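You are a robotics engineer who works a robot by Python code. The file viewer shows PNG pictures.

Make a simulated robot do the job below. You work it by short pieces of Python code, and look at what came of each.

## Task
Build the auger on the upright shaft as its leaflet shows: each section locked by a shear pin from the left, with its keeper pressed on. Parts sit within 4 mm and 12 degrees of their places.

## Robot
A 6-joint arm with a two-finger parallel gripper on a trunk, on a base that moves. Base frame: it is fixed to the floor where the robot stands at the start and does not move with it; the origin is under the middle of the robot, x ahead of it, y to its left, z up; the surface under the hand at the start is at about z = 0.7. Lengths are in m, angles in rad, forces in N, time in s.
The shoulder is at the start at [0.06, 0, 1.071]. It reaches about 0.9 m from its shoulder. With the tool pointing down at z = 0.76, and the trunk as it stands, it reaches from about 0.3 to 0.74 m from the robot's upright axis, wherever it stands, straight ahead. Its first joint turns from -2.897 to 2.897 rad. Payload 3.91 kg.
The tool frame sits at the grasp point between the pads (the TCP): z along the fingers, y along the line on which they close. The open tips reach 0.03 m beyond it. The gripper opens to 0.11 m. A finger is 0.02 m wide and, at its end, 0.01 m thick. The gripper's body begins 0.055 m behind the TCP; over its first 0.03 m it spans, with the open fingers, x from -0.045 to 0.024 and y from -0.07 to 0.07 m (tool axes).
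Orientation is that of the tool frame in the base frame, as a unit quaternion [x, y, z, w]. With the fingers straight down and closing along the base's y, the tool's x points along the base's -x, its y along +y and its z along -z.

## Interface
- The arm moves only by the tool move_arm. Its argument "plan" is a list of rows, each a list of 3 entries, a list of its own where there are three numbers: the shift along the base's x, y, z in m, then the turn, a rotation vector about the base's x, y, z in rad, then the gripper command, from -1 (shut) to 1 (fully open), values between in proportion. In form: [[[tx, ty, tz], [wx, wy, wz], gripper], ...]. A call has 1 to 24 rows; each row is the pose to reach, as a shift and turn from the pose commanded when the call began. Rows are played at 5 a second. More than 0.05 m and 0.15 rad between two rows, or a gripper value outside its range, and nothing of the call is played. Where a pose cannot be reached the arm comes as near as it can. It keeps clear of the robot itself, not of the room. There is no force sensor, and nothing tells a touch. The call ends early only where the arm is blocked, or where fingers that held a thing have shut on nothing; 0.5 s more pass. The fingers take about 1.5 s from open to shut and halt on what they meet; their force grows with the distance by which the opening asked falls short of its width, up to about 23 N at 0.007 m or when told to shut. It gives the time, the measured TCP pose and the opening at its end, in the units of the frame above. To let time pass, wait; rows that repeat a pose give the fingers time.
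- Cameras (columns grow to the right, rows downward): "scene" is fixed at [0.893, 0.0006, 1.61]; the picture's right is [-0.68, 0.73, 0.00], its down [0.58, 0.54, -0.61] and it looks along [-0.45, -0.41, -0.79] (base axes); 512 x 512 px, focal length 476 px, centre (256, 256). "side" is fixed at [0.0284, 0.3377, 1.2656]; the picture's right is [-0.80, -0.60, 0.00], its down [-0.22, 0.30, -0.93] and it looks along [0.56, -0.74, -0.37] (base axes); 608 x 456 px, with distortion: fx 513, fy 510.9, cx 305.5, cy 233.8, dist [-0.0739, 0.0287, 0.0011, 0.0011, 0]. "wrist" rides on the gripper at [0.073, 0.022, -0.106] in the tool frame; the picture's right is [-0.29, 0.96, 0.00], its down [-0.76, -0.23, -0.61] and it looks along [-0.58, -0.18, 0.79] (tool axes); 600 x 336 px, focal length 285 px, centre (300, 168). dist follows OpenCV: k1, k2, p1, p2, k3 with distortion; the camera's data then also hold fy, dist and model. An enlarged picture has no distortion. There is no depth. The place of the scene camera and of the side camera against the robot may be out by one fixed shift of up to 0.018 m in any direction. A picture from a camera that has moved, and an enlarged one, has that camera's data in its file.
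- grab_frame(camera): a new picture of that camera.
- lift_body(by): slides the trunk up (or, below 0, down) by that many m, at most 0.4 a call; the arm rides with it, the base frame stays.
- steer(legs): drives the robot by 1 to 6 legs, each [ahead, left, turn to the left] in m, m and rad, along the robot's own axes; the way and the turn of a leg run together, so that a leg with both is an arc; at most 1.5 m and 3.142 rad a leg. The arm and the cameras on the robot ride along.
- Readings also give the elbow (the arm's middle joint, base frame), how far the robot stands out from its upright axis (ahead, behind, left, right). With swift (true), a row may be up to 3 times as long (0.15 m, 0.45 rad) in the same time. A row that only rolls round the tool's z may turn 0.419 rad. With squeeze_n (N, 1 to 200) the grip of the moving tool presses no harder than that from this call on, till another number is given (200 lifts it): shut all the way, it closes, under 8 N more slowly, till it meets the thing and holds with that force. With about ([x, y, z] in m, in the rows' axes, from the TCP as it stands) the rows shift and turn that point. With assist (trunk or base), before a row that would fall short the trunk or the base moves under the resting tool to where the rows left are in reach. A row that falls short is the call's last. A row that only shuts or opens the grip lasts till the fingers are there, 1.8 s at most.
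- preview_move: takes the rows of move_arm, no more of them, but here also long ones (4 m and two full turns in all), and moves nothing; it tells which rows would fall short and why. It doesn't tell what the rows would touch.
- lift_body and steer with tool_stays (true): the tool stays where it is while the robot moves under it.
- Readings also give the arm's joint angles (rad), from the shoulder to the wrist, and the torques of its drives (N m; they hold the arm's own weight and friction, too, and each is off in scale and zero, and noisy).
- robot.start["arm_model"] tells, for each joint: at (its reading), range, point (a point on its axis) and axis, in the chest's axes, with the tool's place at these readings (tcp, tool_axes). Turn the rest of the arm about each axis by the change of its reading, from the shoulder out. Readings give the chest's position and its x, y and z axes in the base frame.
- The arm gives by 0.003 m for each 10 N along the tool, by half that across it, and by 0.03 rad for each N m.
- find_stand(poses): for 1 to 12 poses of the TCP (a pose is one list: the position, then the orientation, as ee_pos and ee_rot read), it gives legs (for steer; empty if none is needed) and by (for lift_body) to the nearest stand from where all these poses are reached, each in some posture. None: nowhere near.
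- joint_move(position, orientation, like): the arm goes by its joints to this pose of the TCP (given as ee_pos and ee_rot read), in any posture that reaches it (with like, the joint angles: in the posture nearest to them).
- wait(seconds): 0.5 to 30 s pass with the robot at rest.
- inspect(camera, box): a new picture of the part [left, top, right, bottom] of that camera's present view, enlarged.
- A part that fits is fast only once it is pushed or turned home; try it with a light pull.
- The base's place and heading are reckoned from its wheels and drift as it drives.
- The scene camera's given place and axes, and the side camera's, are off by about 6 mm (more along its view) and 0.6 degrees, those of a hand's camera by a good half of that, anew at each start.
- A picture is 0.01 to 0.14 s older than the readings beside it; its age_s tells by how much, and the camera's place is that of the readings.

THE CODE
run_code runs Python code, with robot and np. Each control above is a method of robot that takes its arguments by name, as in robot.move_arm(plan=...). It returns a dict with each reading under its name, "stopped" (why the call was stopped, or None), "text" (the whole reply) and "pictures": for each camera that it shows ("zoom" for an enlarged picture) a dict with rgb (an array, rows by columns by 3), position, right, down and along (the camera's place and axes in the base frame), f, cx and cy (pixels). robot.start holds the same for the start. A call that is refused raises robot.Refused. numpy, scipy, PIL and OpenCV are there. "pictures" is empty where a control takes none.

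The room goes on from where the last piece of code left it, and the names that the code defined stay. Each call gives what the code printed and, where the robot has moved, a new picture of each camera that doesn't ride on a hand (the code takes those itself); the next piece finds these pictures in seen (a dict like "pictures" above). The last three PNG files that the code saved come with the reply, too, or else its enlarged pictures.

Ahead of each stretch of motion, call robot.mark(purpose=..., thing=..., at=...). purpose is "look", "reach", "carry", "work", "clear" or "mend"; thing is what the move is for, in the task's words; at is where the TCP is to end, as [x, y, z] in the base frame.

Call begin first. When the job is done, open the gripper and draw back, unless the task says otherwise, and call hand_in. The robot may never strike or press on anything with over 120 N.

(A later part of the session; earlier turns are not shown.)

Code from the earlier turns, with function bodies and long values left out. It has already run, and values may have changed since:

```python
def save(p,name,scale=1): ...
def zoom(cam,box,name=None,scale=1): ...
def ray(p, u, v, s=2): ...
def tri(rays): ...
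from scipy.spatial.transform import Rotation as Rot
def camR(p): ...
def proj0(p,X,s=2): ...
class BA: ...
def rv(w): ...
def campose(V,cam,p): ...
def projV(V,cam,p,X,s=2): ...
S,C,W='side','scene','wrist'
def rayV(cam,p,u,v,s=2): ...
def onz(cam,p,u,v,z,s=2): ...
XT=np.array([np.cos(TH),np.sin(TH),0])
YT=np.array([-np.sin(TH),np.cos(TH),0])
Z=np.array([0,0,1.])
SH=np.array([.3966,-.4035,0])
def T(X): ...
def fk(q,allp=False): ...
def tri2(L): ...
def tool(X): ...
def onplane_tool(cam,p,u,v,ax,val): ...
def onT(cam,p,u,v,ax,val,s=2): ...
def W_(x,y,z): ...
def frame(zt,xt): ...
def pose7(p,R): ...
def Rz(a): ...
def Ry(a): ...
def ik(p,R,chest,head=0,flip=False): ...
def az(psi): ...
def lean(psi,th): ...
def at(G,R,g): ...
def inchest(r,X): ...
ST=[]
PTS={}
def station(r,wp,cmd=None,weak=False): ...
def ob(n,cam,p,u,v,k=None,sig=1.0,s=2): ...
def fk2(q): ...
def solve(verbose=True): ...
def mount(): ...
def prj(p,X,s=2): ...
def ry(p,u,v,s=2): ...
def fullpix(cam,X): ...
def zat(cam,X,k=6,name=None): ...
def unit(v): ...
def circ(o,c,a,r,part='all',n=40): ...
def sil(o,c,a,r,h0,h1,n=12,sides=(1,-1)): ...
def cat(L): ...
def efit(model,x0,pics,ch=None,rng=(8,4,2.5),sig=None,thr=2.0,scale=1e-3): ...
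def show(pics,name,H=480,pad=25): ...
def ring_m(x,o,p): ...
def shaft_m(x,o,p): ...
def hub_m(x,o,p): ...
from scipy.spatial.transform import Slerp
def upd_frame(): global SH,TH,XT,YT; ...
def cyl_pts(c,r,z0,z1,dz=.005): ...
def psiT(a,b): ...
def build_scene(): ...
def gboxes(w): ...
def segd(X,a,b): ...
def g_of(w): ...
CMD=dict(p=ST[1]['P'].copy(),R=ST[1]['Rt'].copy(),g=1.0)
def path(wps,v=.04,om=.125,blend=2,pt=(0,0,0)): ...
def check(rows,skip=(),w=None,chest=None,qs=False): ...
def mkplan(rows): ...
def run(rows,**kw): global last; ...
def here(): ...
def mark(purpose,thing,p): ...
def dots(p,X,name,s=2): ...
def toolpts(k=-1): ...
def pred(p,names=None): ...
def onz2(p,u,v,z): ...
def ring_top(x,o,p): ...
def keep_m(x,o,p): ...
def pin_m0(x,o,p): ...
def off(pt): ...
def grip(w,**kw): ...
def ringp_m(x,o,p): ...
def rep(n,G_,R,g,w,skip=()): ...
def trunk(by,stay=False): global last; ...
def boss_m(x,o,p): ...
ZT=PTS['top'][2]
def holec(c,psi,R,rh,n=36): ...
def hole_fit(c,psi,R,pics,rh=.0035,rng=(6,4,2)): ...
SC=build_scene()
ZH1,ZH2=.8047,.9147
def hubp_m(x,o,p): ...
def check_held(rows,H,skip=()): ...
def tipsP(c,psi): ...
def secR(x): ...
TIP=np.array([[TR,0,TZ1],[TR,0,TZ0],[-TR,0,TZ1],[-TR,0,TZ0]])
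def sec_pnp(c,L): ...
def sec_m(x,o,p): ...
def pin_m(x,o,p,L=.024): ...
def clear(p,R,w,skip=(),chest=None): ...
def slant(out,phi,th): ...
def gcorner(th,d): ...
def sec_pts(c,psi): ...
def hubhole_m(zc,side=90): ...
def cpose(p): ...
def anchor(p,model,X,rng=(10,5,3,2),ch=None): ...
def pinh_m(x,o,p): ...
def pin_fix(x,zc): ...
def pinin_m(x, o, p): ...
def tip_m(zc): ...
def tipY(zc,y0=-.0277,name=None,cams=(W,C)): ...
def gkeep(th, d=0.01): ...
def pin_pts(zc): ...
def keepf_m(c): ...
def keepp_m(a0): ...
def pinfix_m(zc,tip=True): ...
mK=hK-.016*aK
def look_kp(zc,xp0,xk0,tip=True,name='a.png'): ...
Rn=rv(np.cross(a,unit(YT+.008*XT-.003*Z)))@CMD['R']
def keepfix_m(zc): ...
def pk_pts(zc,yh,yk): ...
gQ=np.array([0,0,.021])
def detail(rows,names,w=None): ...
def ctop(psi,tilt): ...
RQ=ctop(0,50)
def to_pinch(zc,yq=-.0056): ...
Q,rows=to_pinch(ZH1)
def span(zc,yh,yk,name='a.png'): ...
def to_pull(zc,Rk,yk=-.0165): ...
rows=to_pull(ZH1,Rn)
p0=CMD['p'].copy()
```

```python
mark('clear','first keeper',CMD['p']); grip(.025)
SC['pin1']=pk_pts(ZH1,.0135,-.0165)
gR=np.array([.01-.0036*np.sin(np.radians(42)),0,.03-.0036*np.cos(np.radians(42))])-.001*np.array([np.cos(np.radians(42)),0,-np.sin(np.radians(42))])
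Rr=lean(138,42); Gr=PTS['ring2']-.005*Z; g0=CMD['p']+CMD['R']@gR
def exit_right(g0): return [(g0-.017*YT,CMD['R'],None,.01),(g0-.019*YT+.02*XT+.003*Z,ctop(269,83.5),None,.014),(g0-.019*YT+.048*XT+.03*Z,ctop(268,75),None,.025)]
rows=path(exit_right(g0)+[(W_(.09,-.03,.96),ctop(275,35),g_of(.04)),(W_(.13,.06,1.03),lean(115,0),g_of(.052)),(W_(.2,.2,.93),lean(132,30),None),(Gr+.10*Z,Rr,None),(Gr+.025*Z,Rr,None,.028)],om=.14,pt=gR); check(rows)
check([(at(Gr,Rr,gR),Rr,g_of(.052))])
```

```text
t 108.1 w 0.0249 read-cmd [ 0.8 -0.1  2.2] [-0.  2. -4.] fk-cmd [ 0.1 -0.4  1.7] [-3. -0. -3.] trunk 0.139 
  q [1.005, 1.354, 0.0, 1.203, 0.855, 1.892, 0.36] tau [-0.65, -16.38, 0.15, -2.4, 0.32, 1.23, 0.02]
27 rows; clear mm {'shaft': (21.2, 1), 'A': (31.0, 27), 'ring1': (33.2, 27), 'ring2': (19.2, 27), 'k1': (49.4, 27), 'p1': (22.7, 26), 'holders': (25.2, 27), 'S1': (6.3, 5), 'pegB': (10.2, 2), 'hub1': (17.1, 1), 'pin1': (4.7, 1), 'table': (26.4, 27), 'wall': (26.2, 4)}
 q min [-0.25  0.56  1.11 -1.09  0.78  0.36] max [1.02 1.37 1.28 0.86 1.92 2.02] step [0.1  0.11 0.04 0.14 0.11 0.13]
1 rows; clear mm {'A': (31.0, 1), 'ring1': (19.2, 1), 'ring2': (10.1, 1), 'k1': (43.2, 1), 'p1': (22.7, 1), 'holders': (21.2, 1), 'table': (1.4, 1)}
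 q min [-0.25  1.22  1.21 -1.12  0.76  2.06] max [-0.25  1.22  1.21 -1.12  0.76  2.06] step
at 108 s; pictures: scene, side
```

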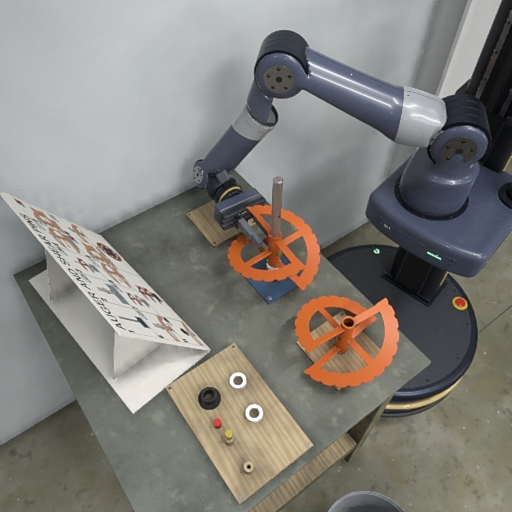

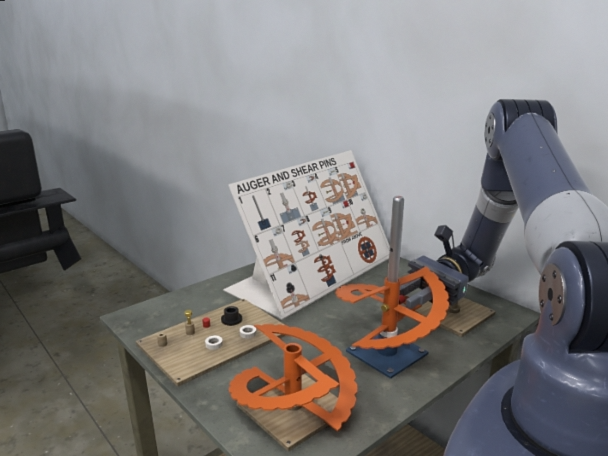

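```python
def exit_right(g0): return [(g0-.017*YT,CMD['R'],None,.01),(g0-.019*YT+.026*XT+.003*Z,ctop(269,83.5),None,.014),(g0-.019*YT+.054*XT+.026*Z,ctop(268,76),None,.022)]
rows=path(exit_right(g0)+[(W_(.09,-.03,.96),ctop(275,35),g_of(.04)),(W_(.13,.06,1.03),lean(115,0),g_of(.052)),(W_(.2,.2,.93),lean(132,30),None),(Gr+.10*Z,Rr,None),(Gr+.025*Z,Rr,None,.028)],om=.14,pt=gR); check(rows)
mark('reach','second spacer',at(Gr,Rr,gR)); run(rows); here()
def ringf_m(c): return lambda x,o,p: ringp_m(np.r_[c+x[:3],0,0],o,p)
pw=zat(W,Gr,2.5); anchor(pw,ringf_m(Gr),Gr,(14,8,4,2)); show([pw],'a.png',350,60); print(off(gR),off(gR)+pw['dp'])
```

```text
28 rows; clear mm {'shaft': (21.1, 1), 'A': (31.0, 28), 'ring1': (33.2, 28), 'ring2': (19.2, 28), 'k1': (49.4, 28), 'p1': (22.7, 28), 'holders': (25.2, 28), 'S1': (13.1, 5), 'pegB': (10.1, 2), 'hub1': (17.0, 1), 'pin1': (4.7, 1), 'table': (26.4, 28), 'wall': (26.0, 4)}
 q min [-0.25  0.56  1.08 -1.09  0.78  0.36] max [1.02 1.38 1.28 0.87 1.92 2.02] step [0.1  0.11 0.04 0.14 0.11 0.13]
t 115.2 w 0.0506 read-cmd [0.3 1.3 1.9] [ 0.  2. -3.] fk-cmd [-0.6 -1.2  1.2] [-0.  2. -2.] trunk 0.139 
  q [-0.246, 1.159, 0.0, 1.232, -1.087, 0.777, 2.011] tau [-0.02, -16.91, 0.28, -4.38, -0.35, 0.33, 0.04]
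 anchor wrist [ 0.1  -0.07  0.18] 0.26
[-0.0005  0.0002  0.0019] [-0.0006  0.0003  0.0017]
at 115 s; pictures: scene, side, a.png
```

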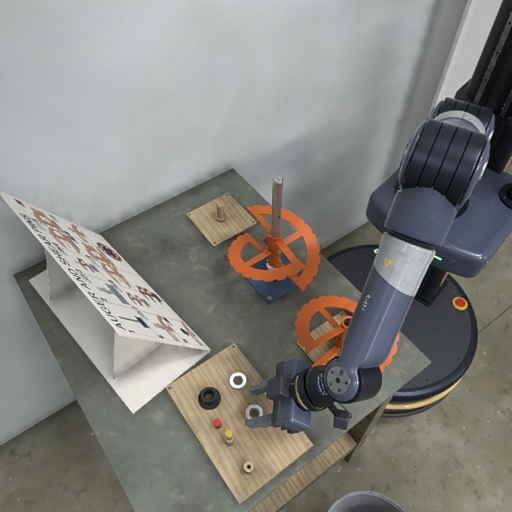

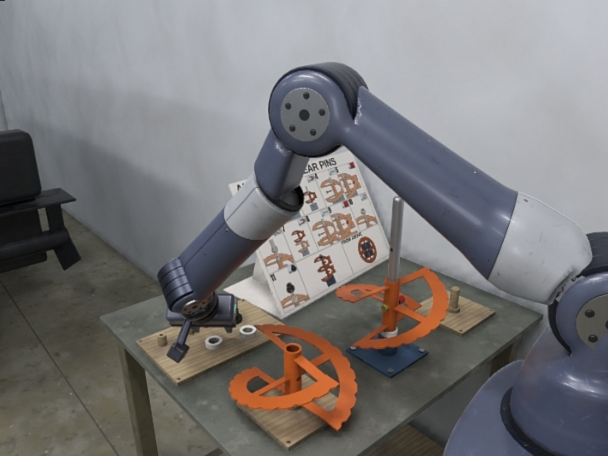

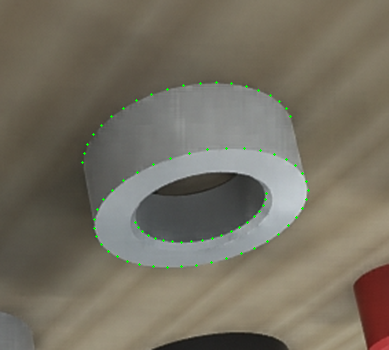

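```python
run(path([(Gr-[-.0006,0,.0016],Rr,None,.014)],pt=gR)); grip(0); here(); s=ST[-1]
pp=[zat(W,Gr,3),zat(C,Gr)]
x,e=efit(ringp_m,np.r_[Gr,0,0],pp[:1],rng=(14,8,4,2.5)); show(pp[:1],'a.png',350,50)
hR=s['Rt'].T@(x[:3]-s['P']); aR=s['Rt'].T@unit(np.r_[x[3:5],1]); print(x,e,hR,aR)
SC.pop('ring2'); Rr2=lean(112,42)
check([(at(W_(0,0,z),Rr2,hR),Rr2,0) for z in np.linspace(1.02,ZH1+.055,12)],w=.046)
g0=CMD['p']+CMD['R']@hR
rows=path([(g0+.06*Z,Rr,None,.03),(W_(.15,.16,.98),lean(130,42),None),(W_(.02,.025,1.06),Rr2,None),(W_(0,0,1.045),Rr2,None,.025),(W_(0,0,ZT+.014),Rr2,None,.018)],pt=hR); check(rows,w=.031)
```

```text
t 116.5 w 0.0506 read-cmd [-0.3  0.3  2.3] [-1.  3. -3.] fk-cmd [-0.7 -1.1  0.8] [ 0.  2. -2.] trunk 0.139 
  q [-0.246, 1.22, 0.0, 1.206, -1.119, 0.761, 2.056] tau [-0.05, -16.79, 0.07, -4.77, -0.29, 0.46, 0.03]
t 117.2 w 0.03 read-cmd [-0.7  0.8  2.3] [-1.  6. -1.] fk-cmd [-0.5 -0.1  1.3] [-1.  2. -2.] trunk 0.139 
  q [-0.248, 1.22, 0.0, 1.204, -1.117, 0.764, 2.054] tau [-0.17, -16.98, 0.05, -4.71, -0.3, 0.45, 0.01]
[ 0.6637 -0.2114  0.7149  0.0022  0.0028] 0.2 [ 0.0056 -0.0001  0.0281] [-0.6667 -0.0019 -0.7453]
12 rows; clear mm {'shaft': (9.3, 9), 'S1': (17.4, 12), 'hub1': (9.5, 12), 'pin1': (48.0, 12)}
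 q min [ 0.09  0.14  1.9  -1.22  0.76  1.72] max [ 0.09  0.53  2.06 -0.84  1.06  2.33] step [0.   0.04 0.02 0.05 0.03 0.07]
18 rows; clear mm {'shaft': (11.4, 18), 'A': (31.4, 1), 'ring1': (28.9, 1), 'k1': (43.1, 1), 'p1': (29.1, 1), 'holders': (27.6, 1), 'table': (7.9, 1)}
 q min [-0.25  0.12  1.21 -1.11  0.76  1.66] max [ 0.09  1.2   1.9  -0.79  1.17  2.05] step [0.05 0.1  0.06 0.04 0.05 0.05]
at 117 s; pictures: scene, side, a.png
```

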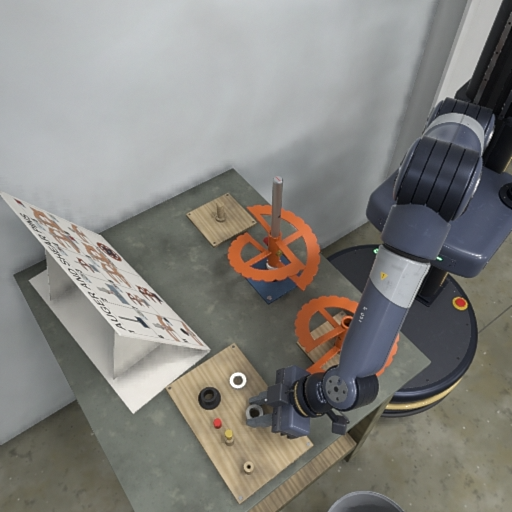

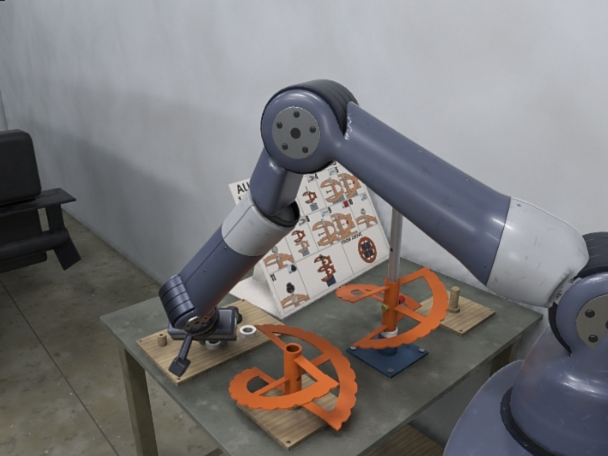

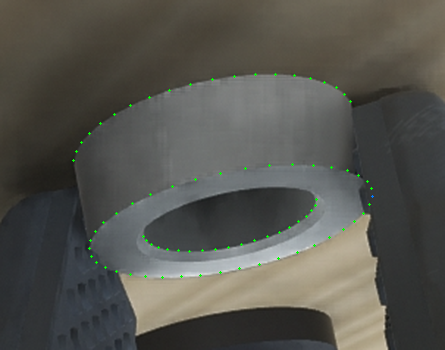

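```python
mark('carry','second spacer onto the shaft',at(W_(0,0,ZH1+.055),Rr2,hR)); run(rows); here(); s=ST[-1]
X=W_(0,0,ZT+.008); pp=[zat(W,X,3),zat(C,X),zat(S,X)]
def top_m(x,o,p): c=PTS['top']+x[:3]; return cat([circ(o,c,Z,.0075),sil(o,c,Z,.0095,-.03,-.006,12)])
anchor(pp[0],top_m,PTS['top'])
x,e=efit(ringp_m,np.r_[s['P']+s['Rt']@hR+pp[0]['dp'],0,0],pp,rng=(8,4,2.5)); print(x,e,'rel shaft',1000*(x[:3]-PTS['top'])); show(pp,'a.png',330,60)
```

```text
t 121.7 w 0.0299 read-cmd [-0.8 -0.3  0.4] [-2.  4. -0.] fk-cmd [ 0.1 -1.   0.1] [-1.  1.  2.] trunk 0.139 
  q [0.091, 0.138, 0.0, 1.895, -0.834, 1.059, 1.71] tau [-0.48, -6.19, -0.05, -6.22, -0.54, 0.11, 0.08]
 anchor wrist [-0.25 -0.18  0.35] 0.31
[ 0.3955 -0.3975  1.0223  0.0009 -0.0011] 0.25 rel shaft [-1.3159  0.3725 14.7605]
at 122 s; pictures: scene, side, a.png
```

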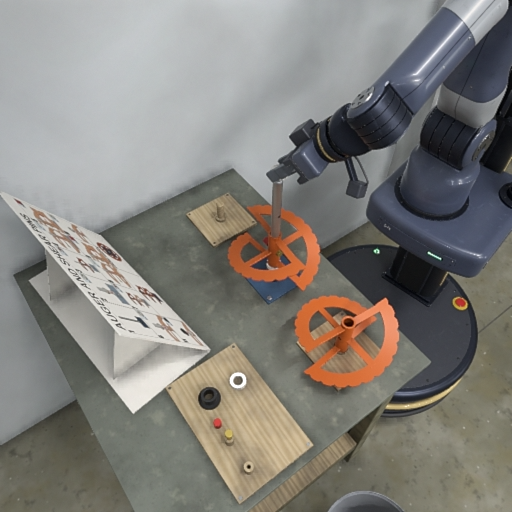

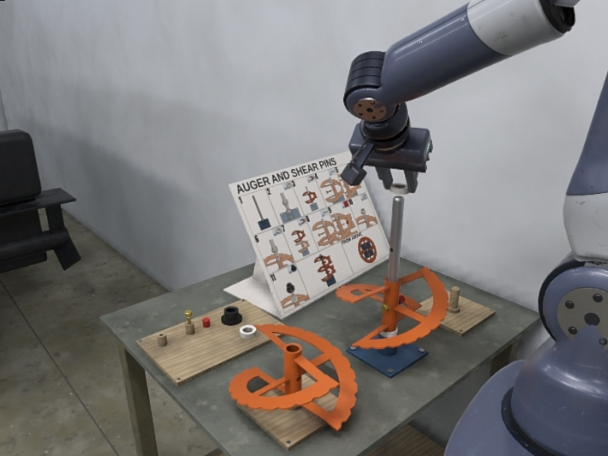

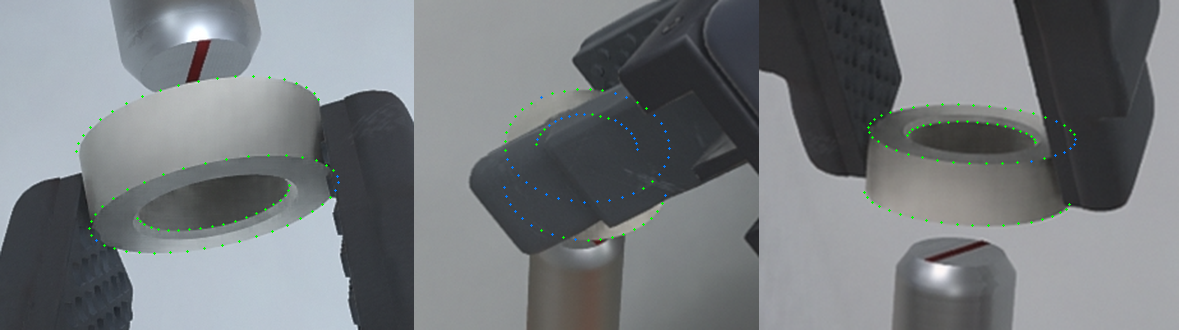

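```python
p0=CMD['p']+[.001,-.0003,0]; dz=ZH1+.055-x[2]-.0003
rows=path([(p0-.004*Z,Rr2,None,.005),(p0-.024*Z,Rr2,None,.008),(p0+(dz+.012)*Z,Rr2,None,.017),(p0+dz*Z,Rr2,None,.007)]); check(rows,w=.031)
run(rows); here()
X=W_(0,0,ZH1+.055); pp=[zat(W,X,3),zat(S,X)]
x,e=efit(ringp_m,np.r_[X,0,0],pp,rng=(8,4,2.5)); print(T(x[:3]),x[3:],e); show(pp,'a.png',330,60)
```

```text
15 rows; clear mm {'shaft': (5.4, 3), 'S1': (13.8, 15), 'hub1': (1.1, 15), 'pin1': (45.3, 15)}
 q min [ 0.09  0.14  1.9  -1.22  0.76  1.72] max [ 0.09  0.54  2.06 -0.83  1.06  2.33] step [0.   0.05 0.02 0.05 0.03 0.07]
t 125.0 w 0.0298 read-cmd [-0.5 -2.2  4.2] [-1.  3.  1.] fk-cmd [-0.6 -1.5  1.7] [0. 3. 2.] trunk 0.139 
  q [0.094, 0.531, 0.0, 2.061, -1.218, 0.757, 2.314] tau [-0.02, -9.41, 0.01, -3.45, -0.26, 0.7, 0.06]
[-0.0003 -0.0004  0.8613] [ 0.0346 -0.0216] 0.33
at 125 s; pictures: scene, side, a.png
```

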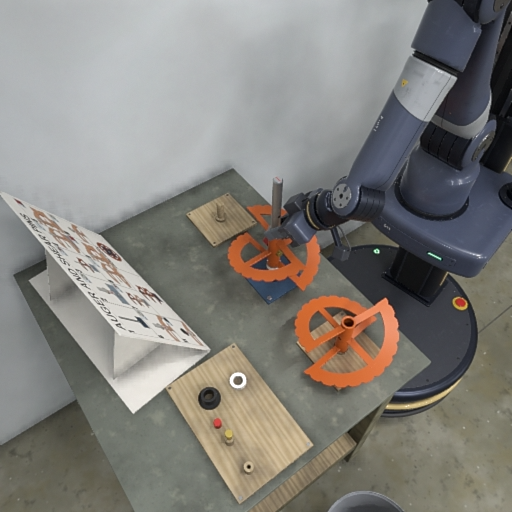

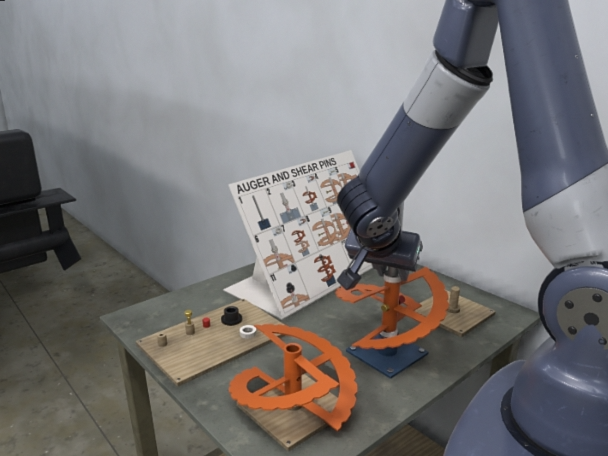

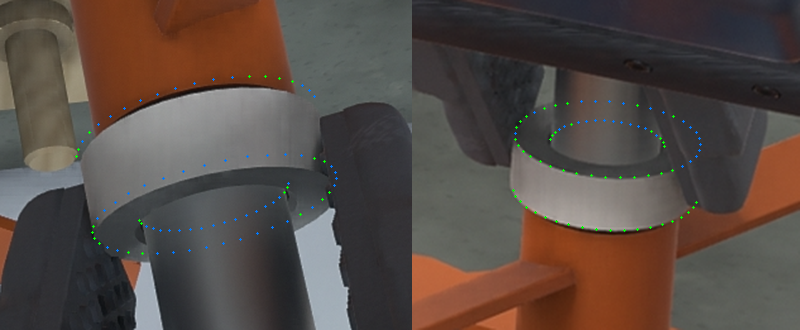

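```python
p1_=CMD['p']-.0015*Z; run([(p1_,Rr2,-1)])
mark('clear','second spacer',CMD['p']); grip(.048)
SC['sp2']=cyl_pts(SH,.016,ZH1+.05,ZH1+.06)
PSA=(psiT('At2','At1')%360+psiT('Ab2','Ab1')%360)/2; RA=lean(PSA,0); gA=np.array([0,0,.002]); GA=PTS['Atop'].copy()
pa=[zat(C,GA-.05*Z),zat(S,GA-.05*Z)]; print(PSA,GA,efit(hubp_m,np.r_[GA,0,0],pa,rng=(6,3,2)))
g0=CMD['p']+CMD['R']@gA
rows=path([(g0+.04*az(112)+.04*Z,Rr2,None,.025),(W_(-.01,.17,.93),lean(155,12),None),(GA+.075*Z,RA,None),(GA+.04*Z,RA,None,.025)],om=.135,pt=gA); check(rows)
mark('reach','second auger section',at(GA,RA,gA)); run(rows); here()
def hubf_m(c): return lambda x,o,p: cat([circ(o,c+x[:3],Z,.0137),circ(o,c+x[:3]-.001*Z,Z,.00995,'far')])
pw=zat(W,GA,3); anchor(pw,hubf_m(GA),GA,(14,8,4,2)); show([pw],'a.png',350,80); print(off(gA),off(gA)+pw['dp'])
```

```text
t 125.5 w 0.0298 read-cmd [-0.2  0.2  1.6] [-2.  1.  1.] fk-cmd [ 0.3 -1.6  1.6] [-1. -0. -1.] trunk 0.139 
  q [0.093, 0.538, 0.0, 2.059, -1.225, 0.757, 2.327] tau [-0.8, -9.45, 0.06, -3.08, -0.31, 0.48, 0.09]
t 126.0 w 0.0477 read-cmd [0.3 0.6 1.3] [-2.  1.  1.] fk-cmd [ 0.7 -1.2  1.7] [-3.  1.  0.] trunk 0.139 
  q [0.091, 0.539, 0.0, 2.058, -1.225, 0.759, 2.327] tau [0.04, -9.4, 0.22, -3.26, -0.23, 0.57, 0.01]
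179.9791039051263 [ 0.4425 -0.1725  0.8165] (array([ 0.4426, -0.1726,  0.8164,  0.0007, -0.0001]), 0.39)
16 rows; clear mm {'shaft': (13.7, 1), 'A': (15.7, 16), 'S1': (18.7, 1), 'hub1': (10.8, 1), 'sp2': (7.3, 1)}
 q min [-0.13  0.3   1.8  -1.2   0.71  0.33] max [ 0.07  0.59  2.07 -0.    0.84  2.32] step [0.05 0.06 0.04 0.15 0.05 0.22]
t 129.6 w 0.0477 read-cmd [ 0.7 -1.3  1.7] [-4.  2. -0.] fk-cmd [ 0.6 -1.2  0.4] [-5.  1.  0.] trunk 0.139 
  q [-0.126, 0.588, 0.0, 1.803, -0.007, 0.752, 0.339] tau [0.04, -11.14, 0.02, -4.11, 0.06, -0.05, 0.01]
 anchor wrist [-0.5  -0.26 -0.17] 0.43
[-0.0002 -0.001   0.0009] [ 0.0003 -0.0007  0.0011]
at 130 s; pictures: scene, side, a.png
```

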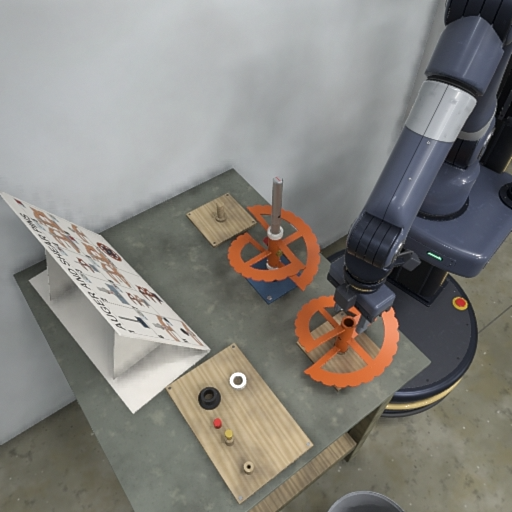

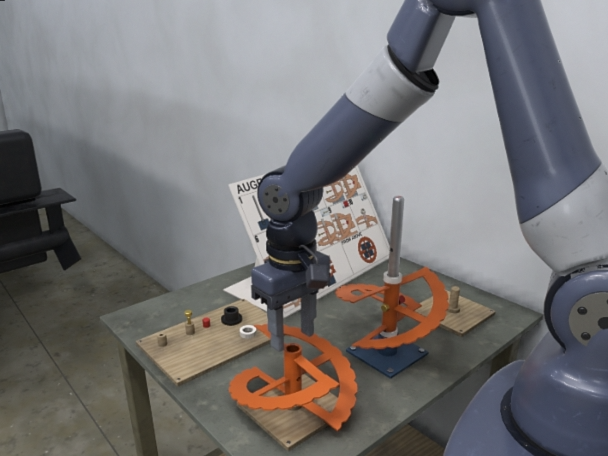

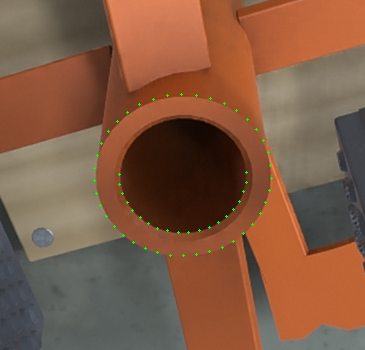

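```python
run(path([(GA-[.0003,-.0007,.0012],RA,None,.018)],pt=gA)); grip(0)
HELD=(SC.pop('A')-CMD['p'])@CMD['R']; SC['pegA']=cyl_pts(GA,.0095,.708,.760)
g0=CMD['p']+CMD['R']@gA; RA2=lean(270,0)
rows=path([(g0+.06*Z,RA,None,.018),(W_(0,.215,1.05),lean(205,0),None,.036),(W_(0,.16,1.148),lean(232,0),None,.036),(W_(0,.02,1.145),lean(266,0),None,.033),(W_(0,0,ZT+.113),RA2,None,.018)],om=.125,pt=gA)
check(rows,w=.026); check_held(rows,HELD,['pegA'])
```

```text
t 130.7 w 0.0477 read-cmd [-0.2 -2.3  1.5] [-6.  3.  2.] fk-cmd [-0.1 -2.9  1.3] [-6.  3. -1.] trunk 0.139 
  q [-0.124, 0.686, 0.0, 1.817, -0.009, 0.642, 0.34] tau [-0.52, -12.13, 0.19, -3.3, 0.01, -0.01, 0.06]
t 131.5 w 0.026 read-cmd [ 0.1 -1.9  1.8] [-0. -2. -0.] fk-cmd [ 0.7 -2.5  1.7] [ 0. -4. -2.] trunk 0.139 
  q [-0.122, 0.684, 0.0, 1.819, 0.0, 0.635, 0.332] tau [0.9, -11.53, 0.08, -3.48, -0.08, 0.1, -0.02]
21 rows; clear mm {'pegA': (32.2, 1)}
 q min [-0.13  0.15  1.38 -0.    0.65 -1.85] max [0.49 0.68 1.82 0.   1.6  0.34] step [0.08 0.07 0.06 0.   0.1  0.2 ]
 held {'shaft': (14.8, 21), 'S1': (26.9, 5)}
at 132 s; pictures: scene, side
```

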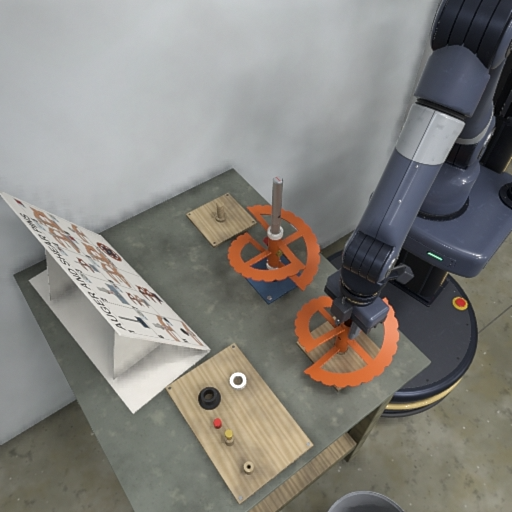

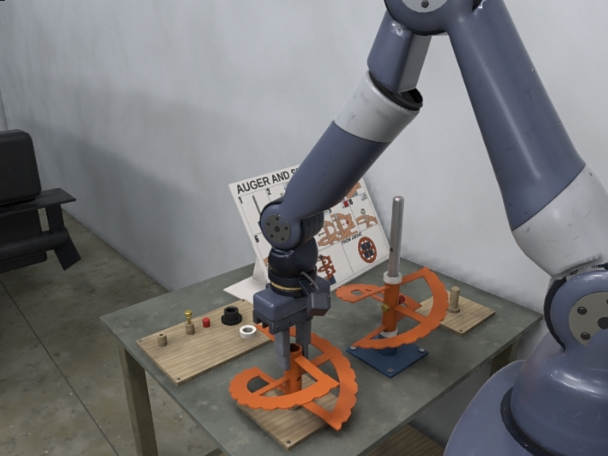

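```python
mark('carry','second auger section onto the shaft',at(W_(0,0,ZH2+.05),RA2,gA)); run(rows); here(); s=ST[-1]
X=s['P']+s['Rt']@gA-.0515*Z
pp=[zat(C,X-.01*Z),zat(S,X-.01*Z)]
x,e=efit(sec_m,np.r_[X,0,0,0],pp,rng=(10,6,3,2)); print(T(x[:3]),x[3:],e); show(pp,'a.png',400,30)
ac=zat(C,X,2.8,'b.png'); as_=zat(S,X,3.5,'c.png')
for p in (ac,as_): print(prj(p,x[:3]+TIP@secR(np.zeros(6)).T).round(0).tolist())
```

```text
t 136.3 w 0.026 read-cmd [0.6 1.2 1.2] [ 3. -0.  5.] fk-cmd [ 0.3 -0.4  0.6] [2. 0. 2.] trunk 0.139 
  q [0.489, 0.201, 0.0, 1.415, 0.002, 1.527, -1.854] tau [0.05, -9.94, 0.01, -9.28, 0.06, -0.01, 0.04]
[0.0001 0.0004 1.0706] [-0.0027  0.0056  0.0081] 0.36
[[739.0, 580.0], [708.0, 796.0], [314.0, 225.0], [318.0, 443.0]]
[[317.0, 331.0], [301.0, 712.0], [874.0, 218.0], [840.0, 551.0]]
at 136 s; pictures: scene, side, a.png, b.png, c.png
```

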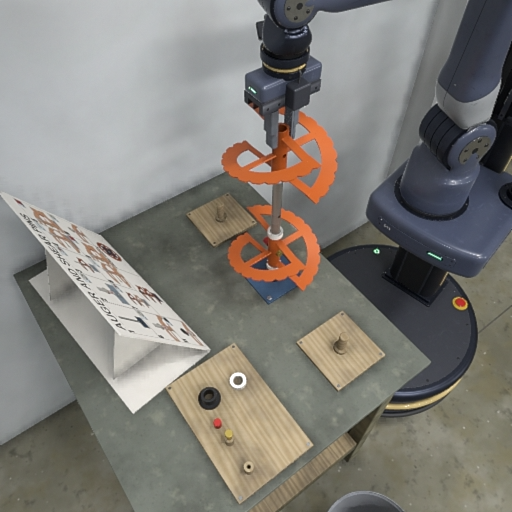

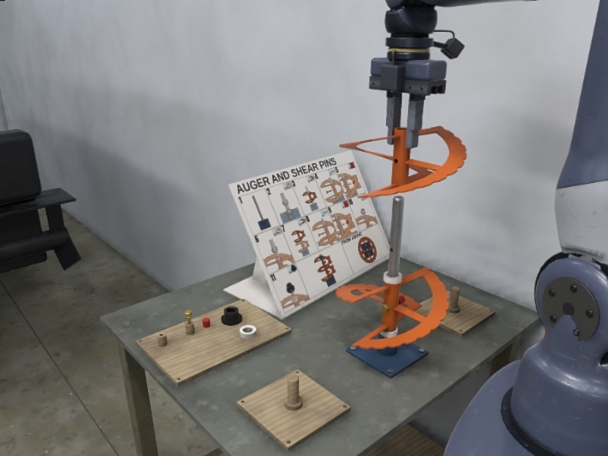

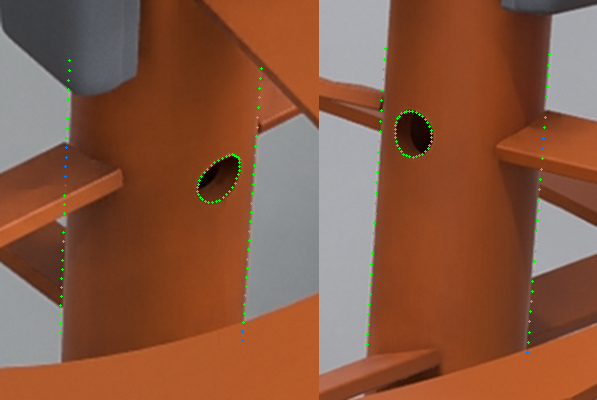

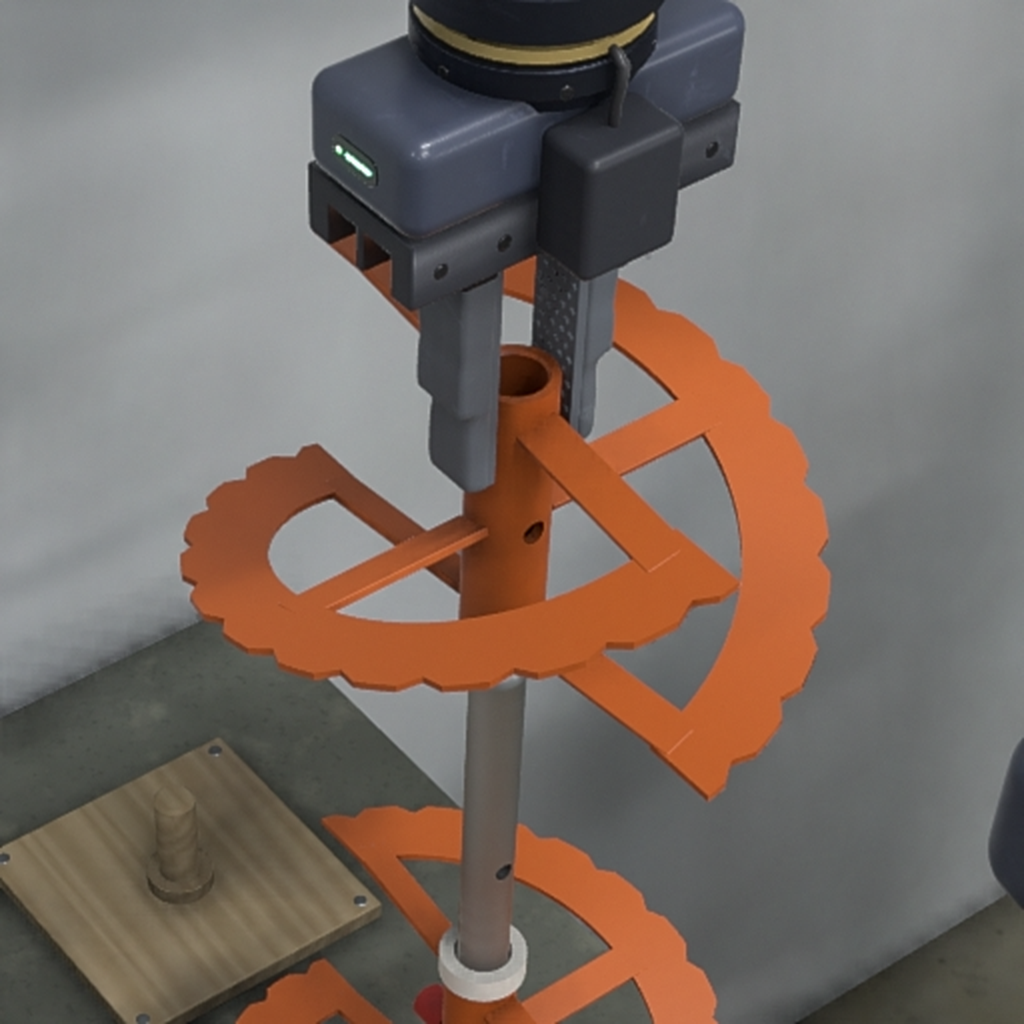

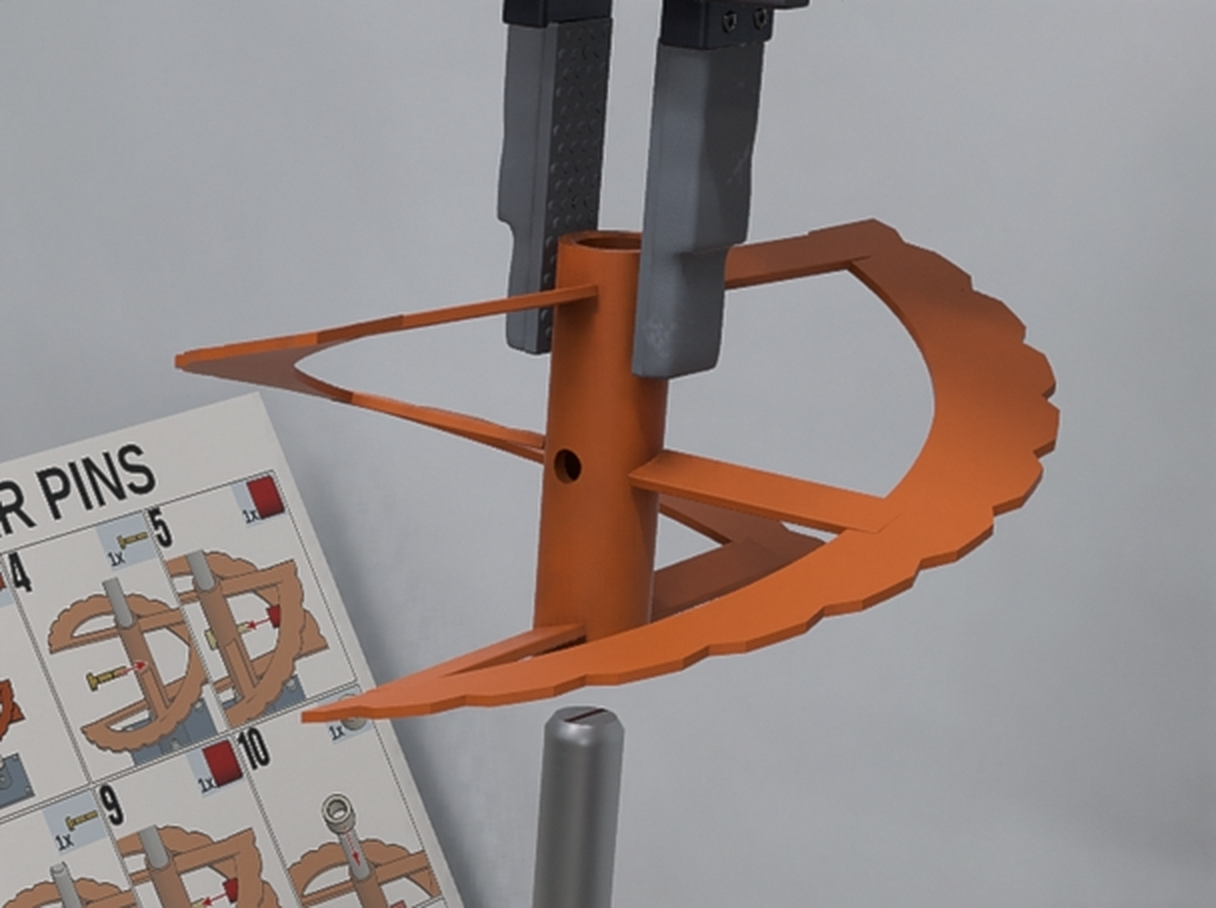

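```python
p0=CMD['p']-.0003*YT; dz=ZH2-x[2]-.0014
rows=path([(p0-.006*Z,RA2,None,.007),(p0-.028*Z,RA2,None,.009),(p0+(dz+.012)*Z,RA2,None,.016),(p0+dz*Z,RA2,None,.006)]); check(rows,w=.0274)
run(rows); here()
X=W_(0,0,ZH2); pp=[zat(C,X),zat(S,X,5,'b.png')]
x,e=efit(sec_m,np.r_[X,0,0,0],pp,rng=(6,3,2)); print(T(x[:3]),x[3:],e); show(pp,'a.png',360,30); print(prj(pp[1],X+TIP@secR(np.zeros(6)).T).round(0).tolist())
```

```text
15 rows; clear mm {'shaft': (4.1, 9)}
 q min [ 0.49  0.2   1.42 -0.    1.06 -1.85] max [ 0.49  0.36  1.73  0.    1.52 -1.85] step [0.   0.02 0.03 0.   0.05 0.  ]
t 139.5 w 0.026 read-cmd [-0.3 -1.2  2.4] [4. 1. 0.] fk-cmd [ 0.8 -0.6  1.5] [ 3. -1.  3.] trunk 0.139 
  q [0.49, 0.358, 0.0, 1.723, 0.003, 1.061, -1.857] tau [0.88, -9.27, -0.02, -6.14, -0.11, -0.31, -0.05]
[-0.0001 -0.0004  0.9143] [ 0.002  -0.0057 -0.0143] 0.16
[[216.0, 371.0], [196.0, 844.0], [974.0, 88.0], [931.0, 510.0]]
at 140 s; pictures: scene, side, b.png, a.png
```

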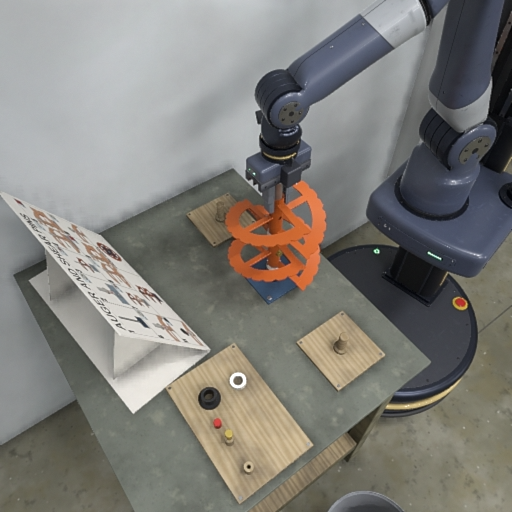

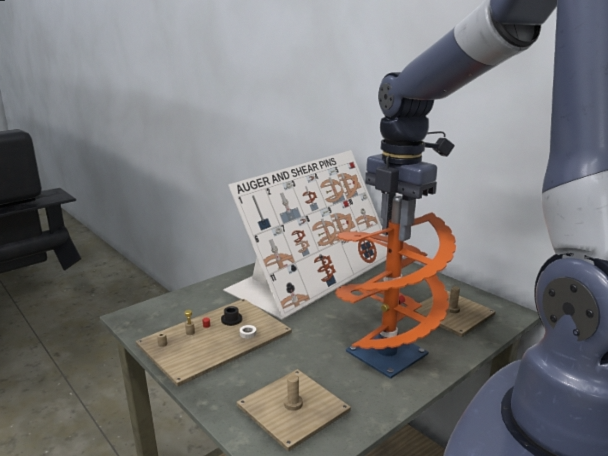

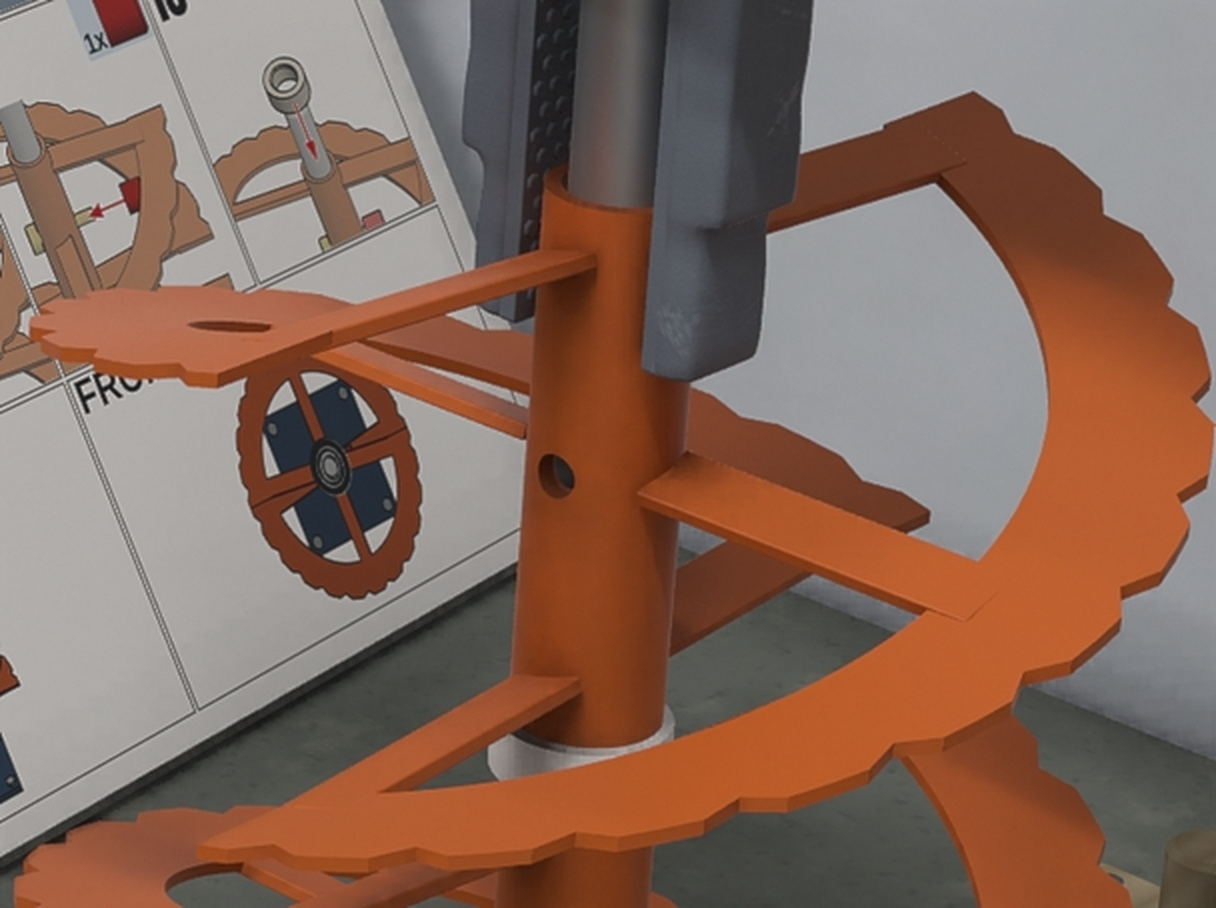

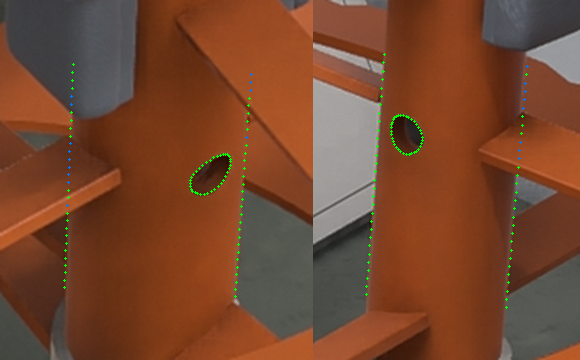

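```python
SC['S2']=sec_pts(W_(0,0,ZH2),90); SC['hub2']=cyl_pts(SH,.0137,ZH2-.05,ZH2+.05)
mark('clear','second auger section',CMD['p']+.11*Z); grip(.044); trunk(.11)
gP=np.array([0,0,.0228]); RP=lean(270,0); GP=PTS['p1']; g0=CMD['p']+CMD['R']@gP
rows=path([(W_(.13,.11,1.03),RP,None),(GP+.09*Z-.01*XT,RP,g_of(.032)),(GP+.022*Z,RP,None,.025)],pt=gP); check(rows)
RI=slant(YT,0,0); check([(at(W_(0,.0207+d,ZH2),RI,gP),RI,g_of(.024)) for d in (0,.02,.05,.08)])
mark('reach','second shear pin',at(GP,RP,gP)); run(rows); here()
pw=zat(W,GP-.008*Z,4); anchor(pw,lambda x,o,p:pin_m(np.r_[GP+x[:3],0,0,.007],o,p),GP,(14,8,4,2)); show([pw],'a.png',350,70); print(off(gP),off(gP)+pw['dp'])
```

```text
t 140.3 w 0.0437 read-cmd [-1.1 -1.1 -1. ] [4. 1. 0.] fk-cmd [ 0.6 -1.3 -0.4] [ 2. -2.  3.] trunk 0.139 
  q [0.492, 0.361, 0.0, 1.726, 0.003, 1.054, -1.859] tau [-0.22, -9.5, -0.08, -5.75, 0.03, 0.0, 0.08]
trunk None 142.2 [-0.561, 0.029] 0.0437 [ 0.2  0.7 -1. ] [0.492, 0.361, 0.0, 1.728, 0.003, 1.052, -1.859]
16 rows; clear mm {'shaft': (33.1, 2), 'p1': (16.8, 16), 'holders': (38.2, 16)}
 q min [-0.01  0.37  0.36 -0.    1.06 -1.83] max [ 0.46  1.56  1.71  0.    1.21 -1.35] step [0.07 0.11 0.15 0.   0.04 0.07]
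4 rows; clear mm {'shaft': (8.6, 1), 'S1': (19.5, 1), 'sp2': (40.1, 1), 'S2': (1.0, 1), 'hub2': (4.8, 1)}
 q min [-0.35  1.29  1.49 -1.2   1.66 -0.29] max [-0.17  1.31  1.62 -1.04  1.74 -0.22] step [0.07 0.01 0.05 0.06 0.04 0.03]
t 145.9 w 0.0311 read-cmd [-0.3  0.6 -0.6] [0. 3. 0.] fk-cmd [-1.  -1.6 -0.2] [-2.  0.  1.] trunk 0.029 
  q [-0.01, 1.56, 0.0, 0.374, -0.002, 1.208, -1.353] tau [0.01, -19.89, 0.14, -6.25, -0.03, -0.05, 0.04]
 anchor wrist [-0.28  0.64  0.22] 0.6
[-0.0013  0.0003 -0.0009] [-0.001  -0.0003 -0.0011]
at 146 s; pictures: scene, side, a.png
```

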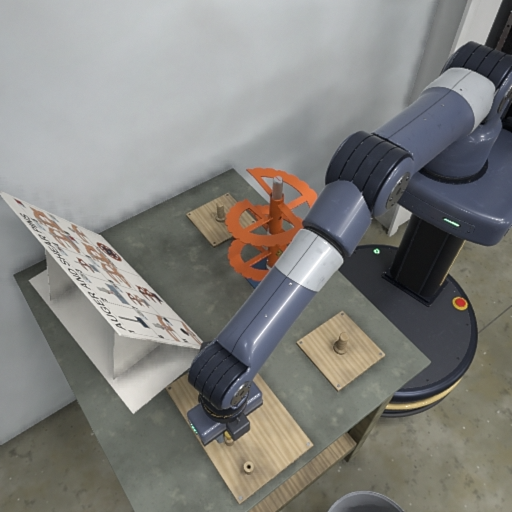

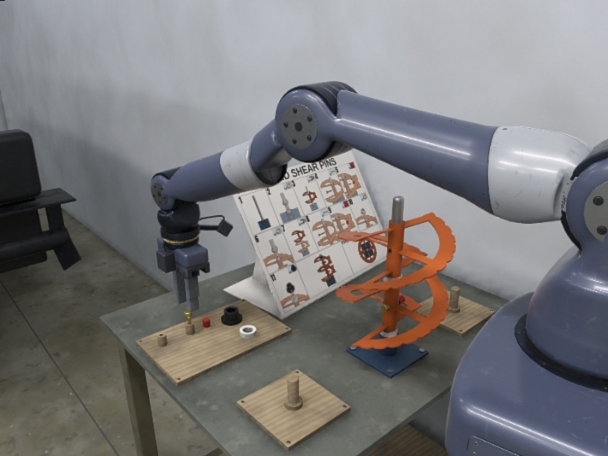

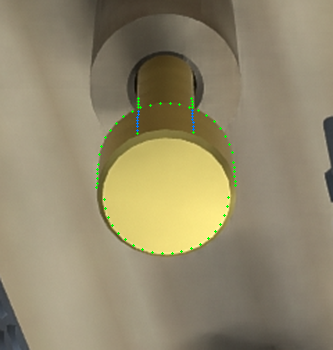

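```python
skip=[n for n in SC if n not in ('S1','S2')]
def gpin(th): t=np.radians(th); return np.array([0,0,.03-(.0072-.01*np.sin(t))/np.cos(t)])
for th in (0,3,5,8):
    print(th,[(phi,round(1000*float(min(clear(at(W_(0,.0202,ZH2),slant(YT,phi,th),gpin(th)),slant(YT,phi,th),.022,skip)[1][n] for n in('S1','S2'))),1)) for phi in (-40,-30,-20,-10,0,10,20,30,45,60,90)])
```

```text
0 [(-40, 1.1), (-30, 0.6), (-20, 0.5), (-10, 0.5), (0, 0.5), (10, 0.5), (20, 0.5), (30, -1.0), (45, -1.9), (60, -2.5), (90, -2.5)]
3 [(-40, 2.8), (-30, 3.1), (-20, 3.1), (-10, 3.2), (0, 3.2), (10, 0.6), (20, -1.0), (30, -2.2), (45, -2.9), (60, -3.0), (90, -2.0)]
5 [(-40, -0.1), (-30, 3.9), (-20, 5.0), (-10, 5.1), (0, 1.6), (10, -0.9), (20, -2.2), (30, -3.2), (45, -3.5), (60, -3.2), (90, -1.7)]
8 [(-40, -4.5), (-30, -0.4), (-20, 2.5), (-10, 2.0), (0, -1.1), (10, -3.0), (20, -3.6), (30, -4.3), (45, -4.7), (60, -3.4), (90, -1.4)]
at 146 s; pictures: none, as the robot has not moved
```

```python
o_=off(gP)+pw['dp']; gP=gpin(5)-[0,0,.0003]; RP=lean(270,5)
run(path([(GP-o_*[1,1,.5],RP,None,.012)],pt=gP)); grip(0); here(); s=ST[-1]
pp=[zat(W,GP-.008*Z,5),zat(S,GP-.005*Z,6)]
x,e=efit(pin_m,np.r_[GP,0,0,.007],pp[:1],rng=(12,6,3,2),sig=[1,1,1,.003,.003,.0001]); print(x,e,s['Rt'].T@(x[:3]-s['P']),gP); show(pp[:1],'a.png',350,70)
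hP=gP.copy(); aP=RP.T@Z; tP=hP-.0484*aP
SC.pop('p1',None); HELD=np.array([hP-aP*t for t in np.linspace(0,.049,12)])
RI=slant(YT,-15,5); g0=CMD['p']+CMD['R']@hP; pre=W_(0,.0137+.049+.005,ZH2); mid=Slerp([0,1],Rot.from_matrix([RP,RI]))
rows=path([(g0+.044*Z,RP,None,.016),(W_(.2,.24,.89),mid(.35).as_matrix(),None),(pre+.10*YT+.005*XT,RI,None),(pre+.04*YT,RI,None,.03),(pre,RI,None,.018)],om=.128,pt=hP)
check(rows,w=.0125); check_held(rows,HELD)
```

```text
t 147.6 w 0.0311 read-cmd [-0.8 -0.4 -0.6] [-4. -4.  1.] fk-cmd [ 0.  -0.5  0.1] [-2. -7.  1.] trunk 0.029 
  q [0.017, 1.595, 0.0, 0.368, 0.091, 1.157, -1.417] tau [-0.58, -20.0, -0.01, -6.51, 0.1, -0.08, 0.08]
t 148.3 w 0.0125 read-cmd [-0.9 -0.6 -0.4] [ 1.  0. -1.] fk-cmd [-0.7 -1.3 -0.2] [-0.  0.  1.] trunk 0.029 
  q [0.019, 1.599, 0.0, 0.36, 0.093, 1.168, -1.419] tau [-0.37, -20.09, 0.23, -6.33, 0.11, 0.07, 0.06]
[ 0.7299 -0.2131  0.7616  0.0126 -0.0009  0.0063] 0.16 [0.0016 0.0007 0.0188] [0.     0.     0.0233]
22 rows; clear mm {'k1': (37.3, 1), 'holders': (20.1, 1), 'S2': (25.9, 21), 'hub2': (46.8, 22), 'table': (46.3, 1)}
 q min [-0.44  1.2   0.36 -1.07  1.17 -1.42] max [ 0.02  1.59  1.57  0.09  1.76 -0.54] step [0.05 0.07 0.09 0.12 0.06 0.07]
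 held {'shaft': (9.8, 22), 'k1': (30.4, 2), 'holders': (8.5, 2), 'S2': (18.3, 22), 'hub2': (5.9, 22)}
at 148 s; pictures: scene, side, a.png
```

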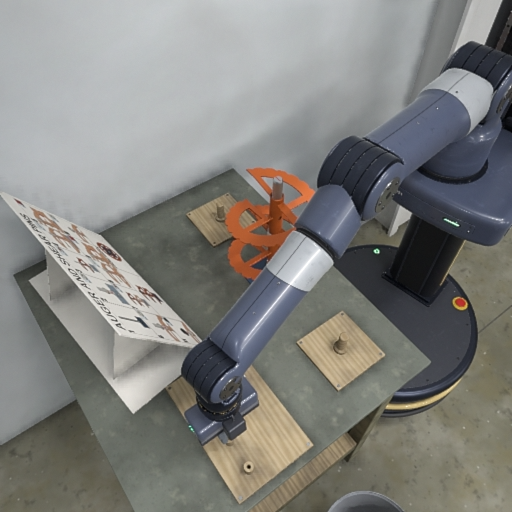

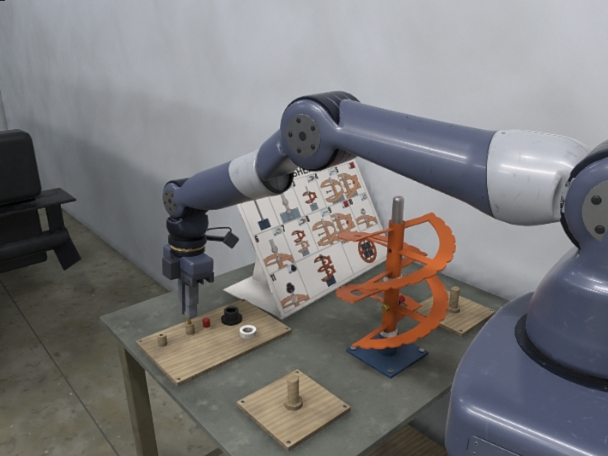

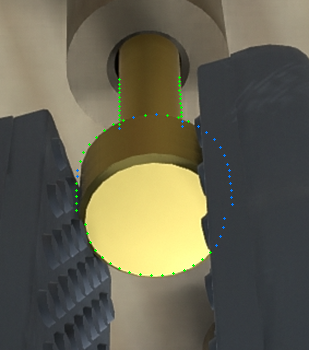

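```python
mark('carry','second shear pin to the left hole',rows[-1][0]); run(rows); here(); s=ST[-1]
H2=W_(0,.0137,ZH2)
def pinh2_m(x,o,p):
    c=W_(x[0],x[1],x[2]); a=unit(YT+x[3]*XT+x[4]*Z); r=.003175
    return cat([sil(o,c,a,r,.003,{W:.026,C:.024,S:.028}[p['cam']],24),circ(o,c+a*.0015,a,r,'near')])
def look_pin(y0,rng=(10,6,3,2)):
    X=W_(0,.028,ZH2); pp=[zat(W,X,3.5),zat(C,X,6),zat(S,X,6)]
    anchor(pp[0],lambda x,o,p:holec(W_(0,0,ZH2)+x,90,.0137,.004),H2)
    x,e=efit(pinh2_m,np.r_[y0,0,0],pp,rng=rng); print('tip',(1000*(x[:3]-[0,0,ZH2])).round(2),'slopes',x[3:5],e); show(pp,'a.png',380,60); return x
tip=T(s['P']+s['Rt']@tP); print(tip); x=look_pin(tip)
```

```text
t 153.0 w 0.0125 read-cmd [ 0.8 -1.9  1.8] [0. 3. 1.] fk-cmd [ 1.1 -1.9  1.3] [1. 1. 1.] trunk 0.029 
  q [-0.267, 1.251, 0.0, 1.567, -1.072, 1.641, -0.548] tau [0.32, -14.67, 0.01, -1.01, -0.33, 1.35, -0.03]
[0.0001 0.0184 0.9157]
 anchor wrist [-0.48  0.    0.2 ] 0.25
tip [-0.11 19.46 -0.17] slopes [ 0.0107 -0.0005] 0.2
at 153 s; pictures: scene, side, a.png
```

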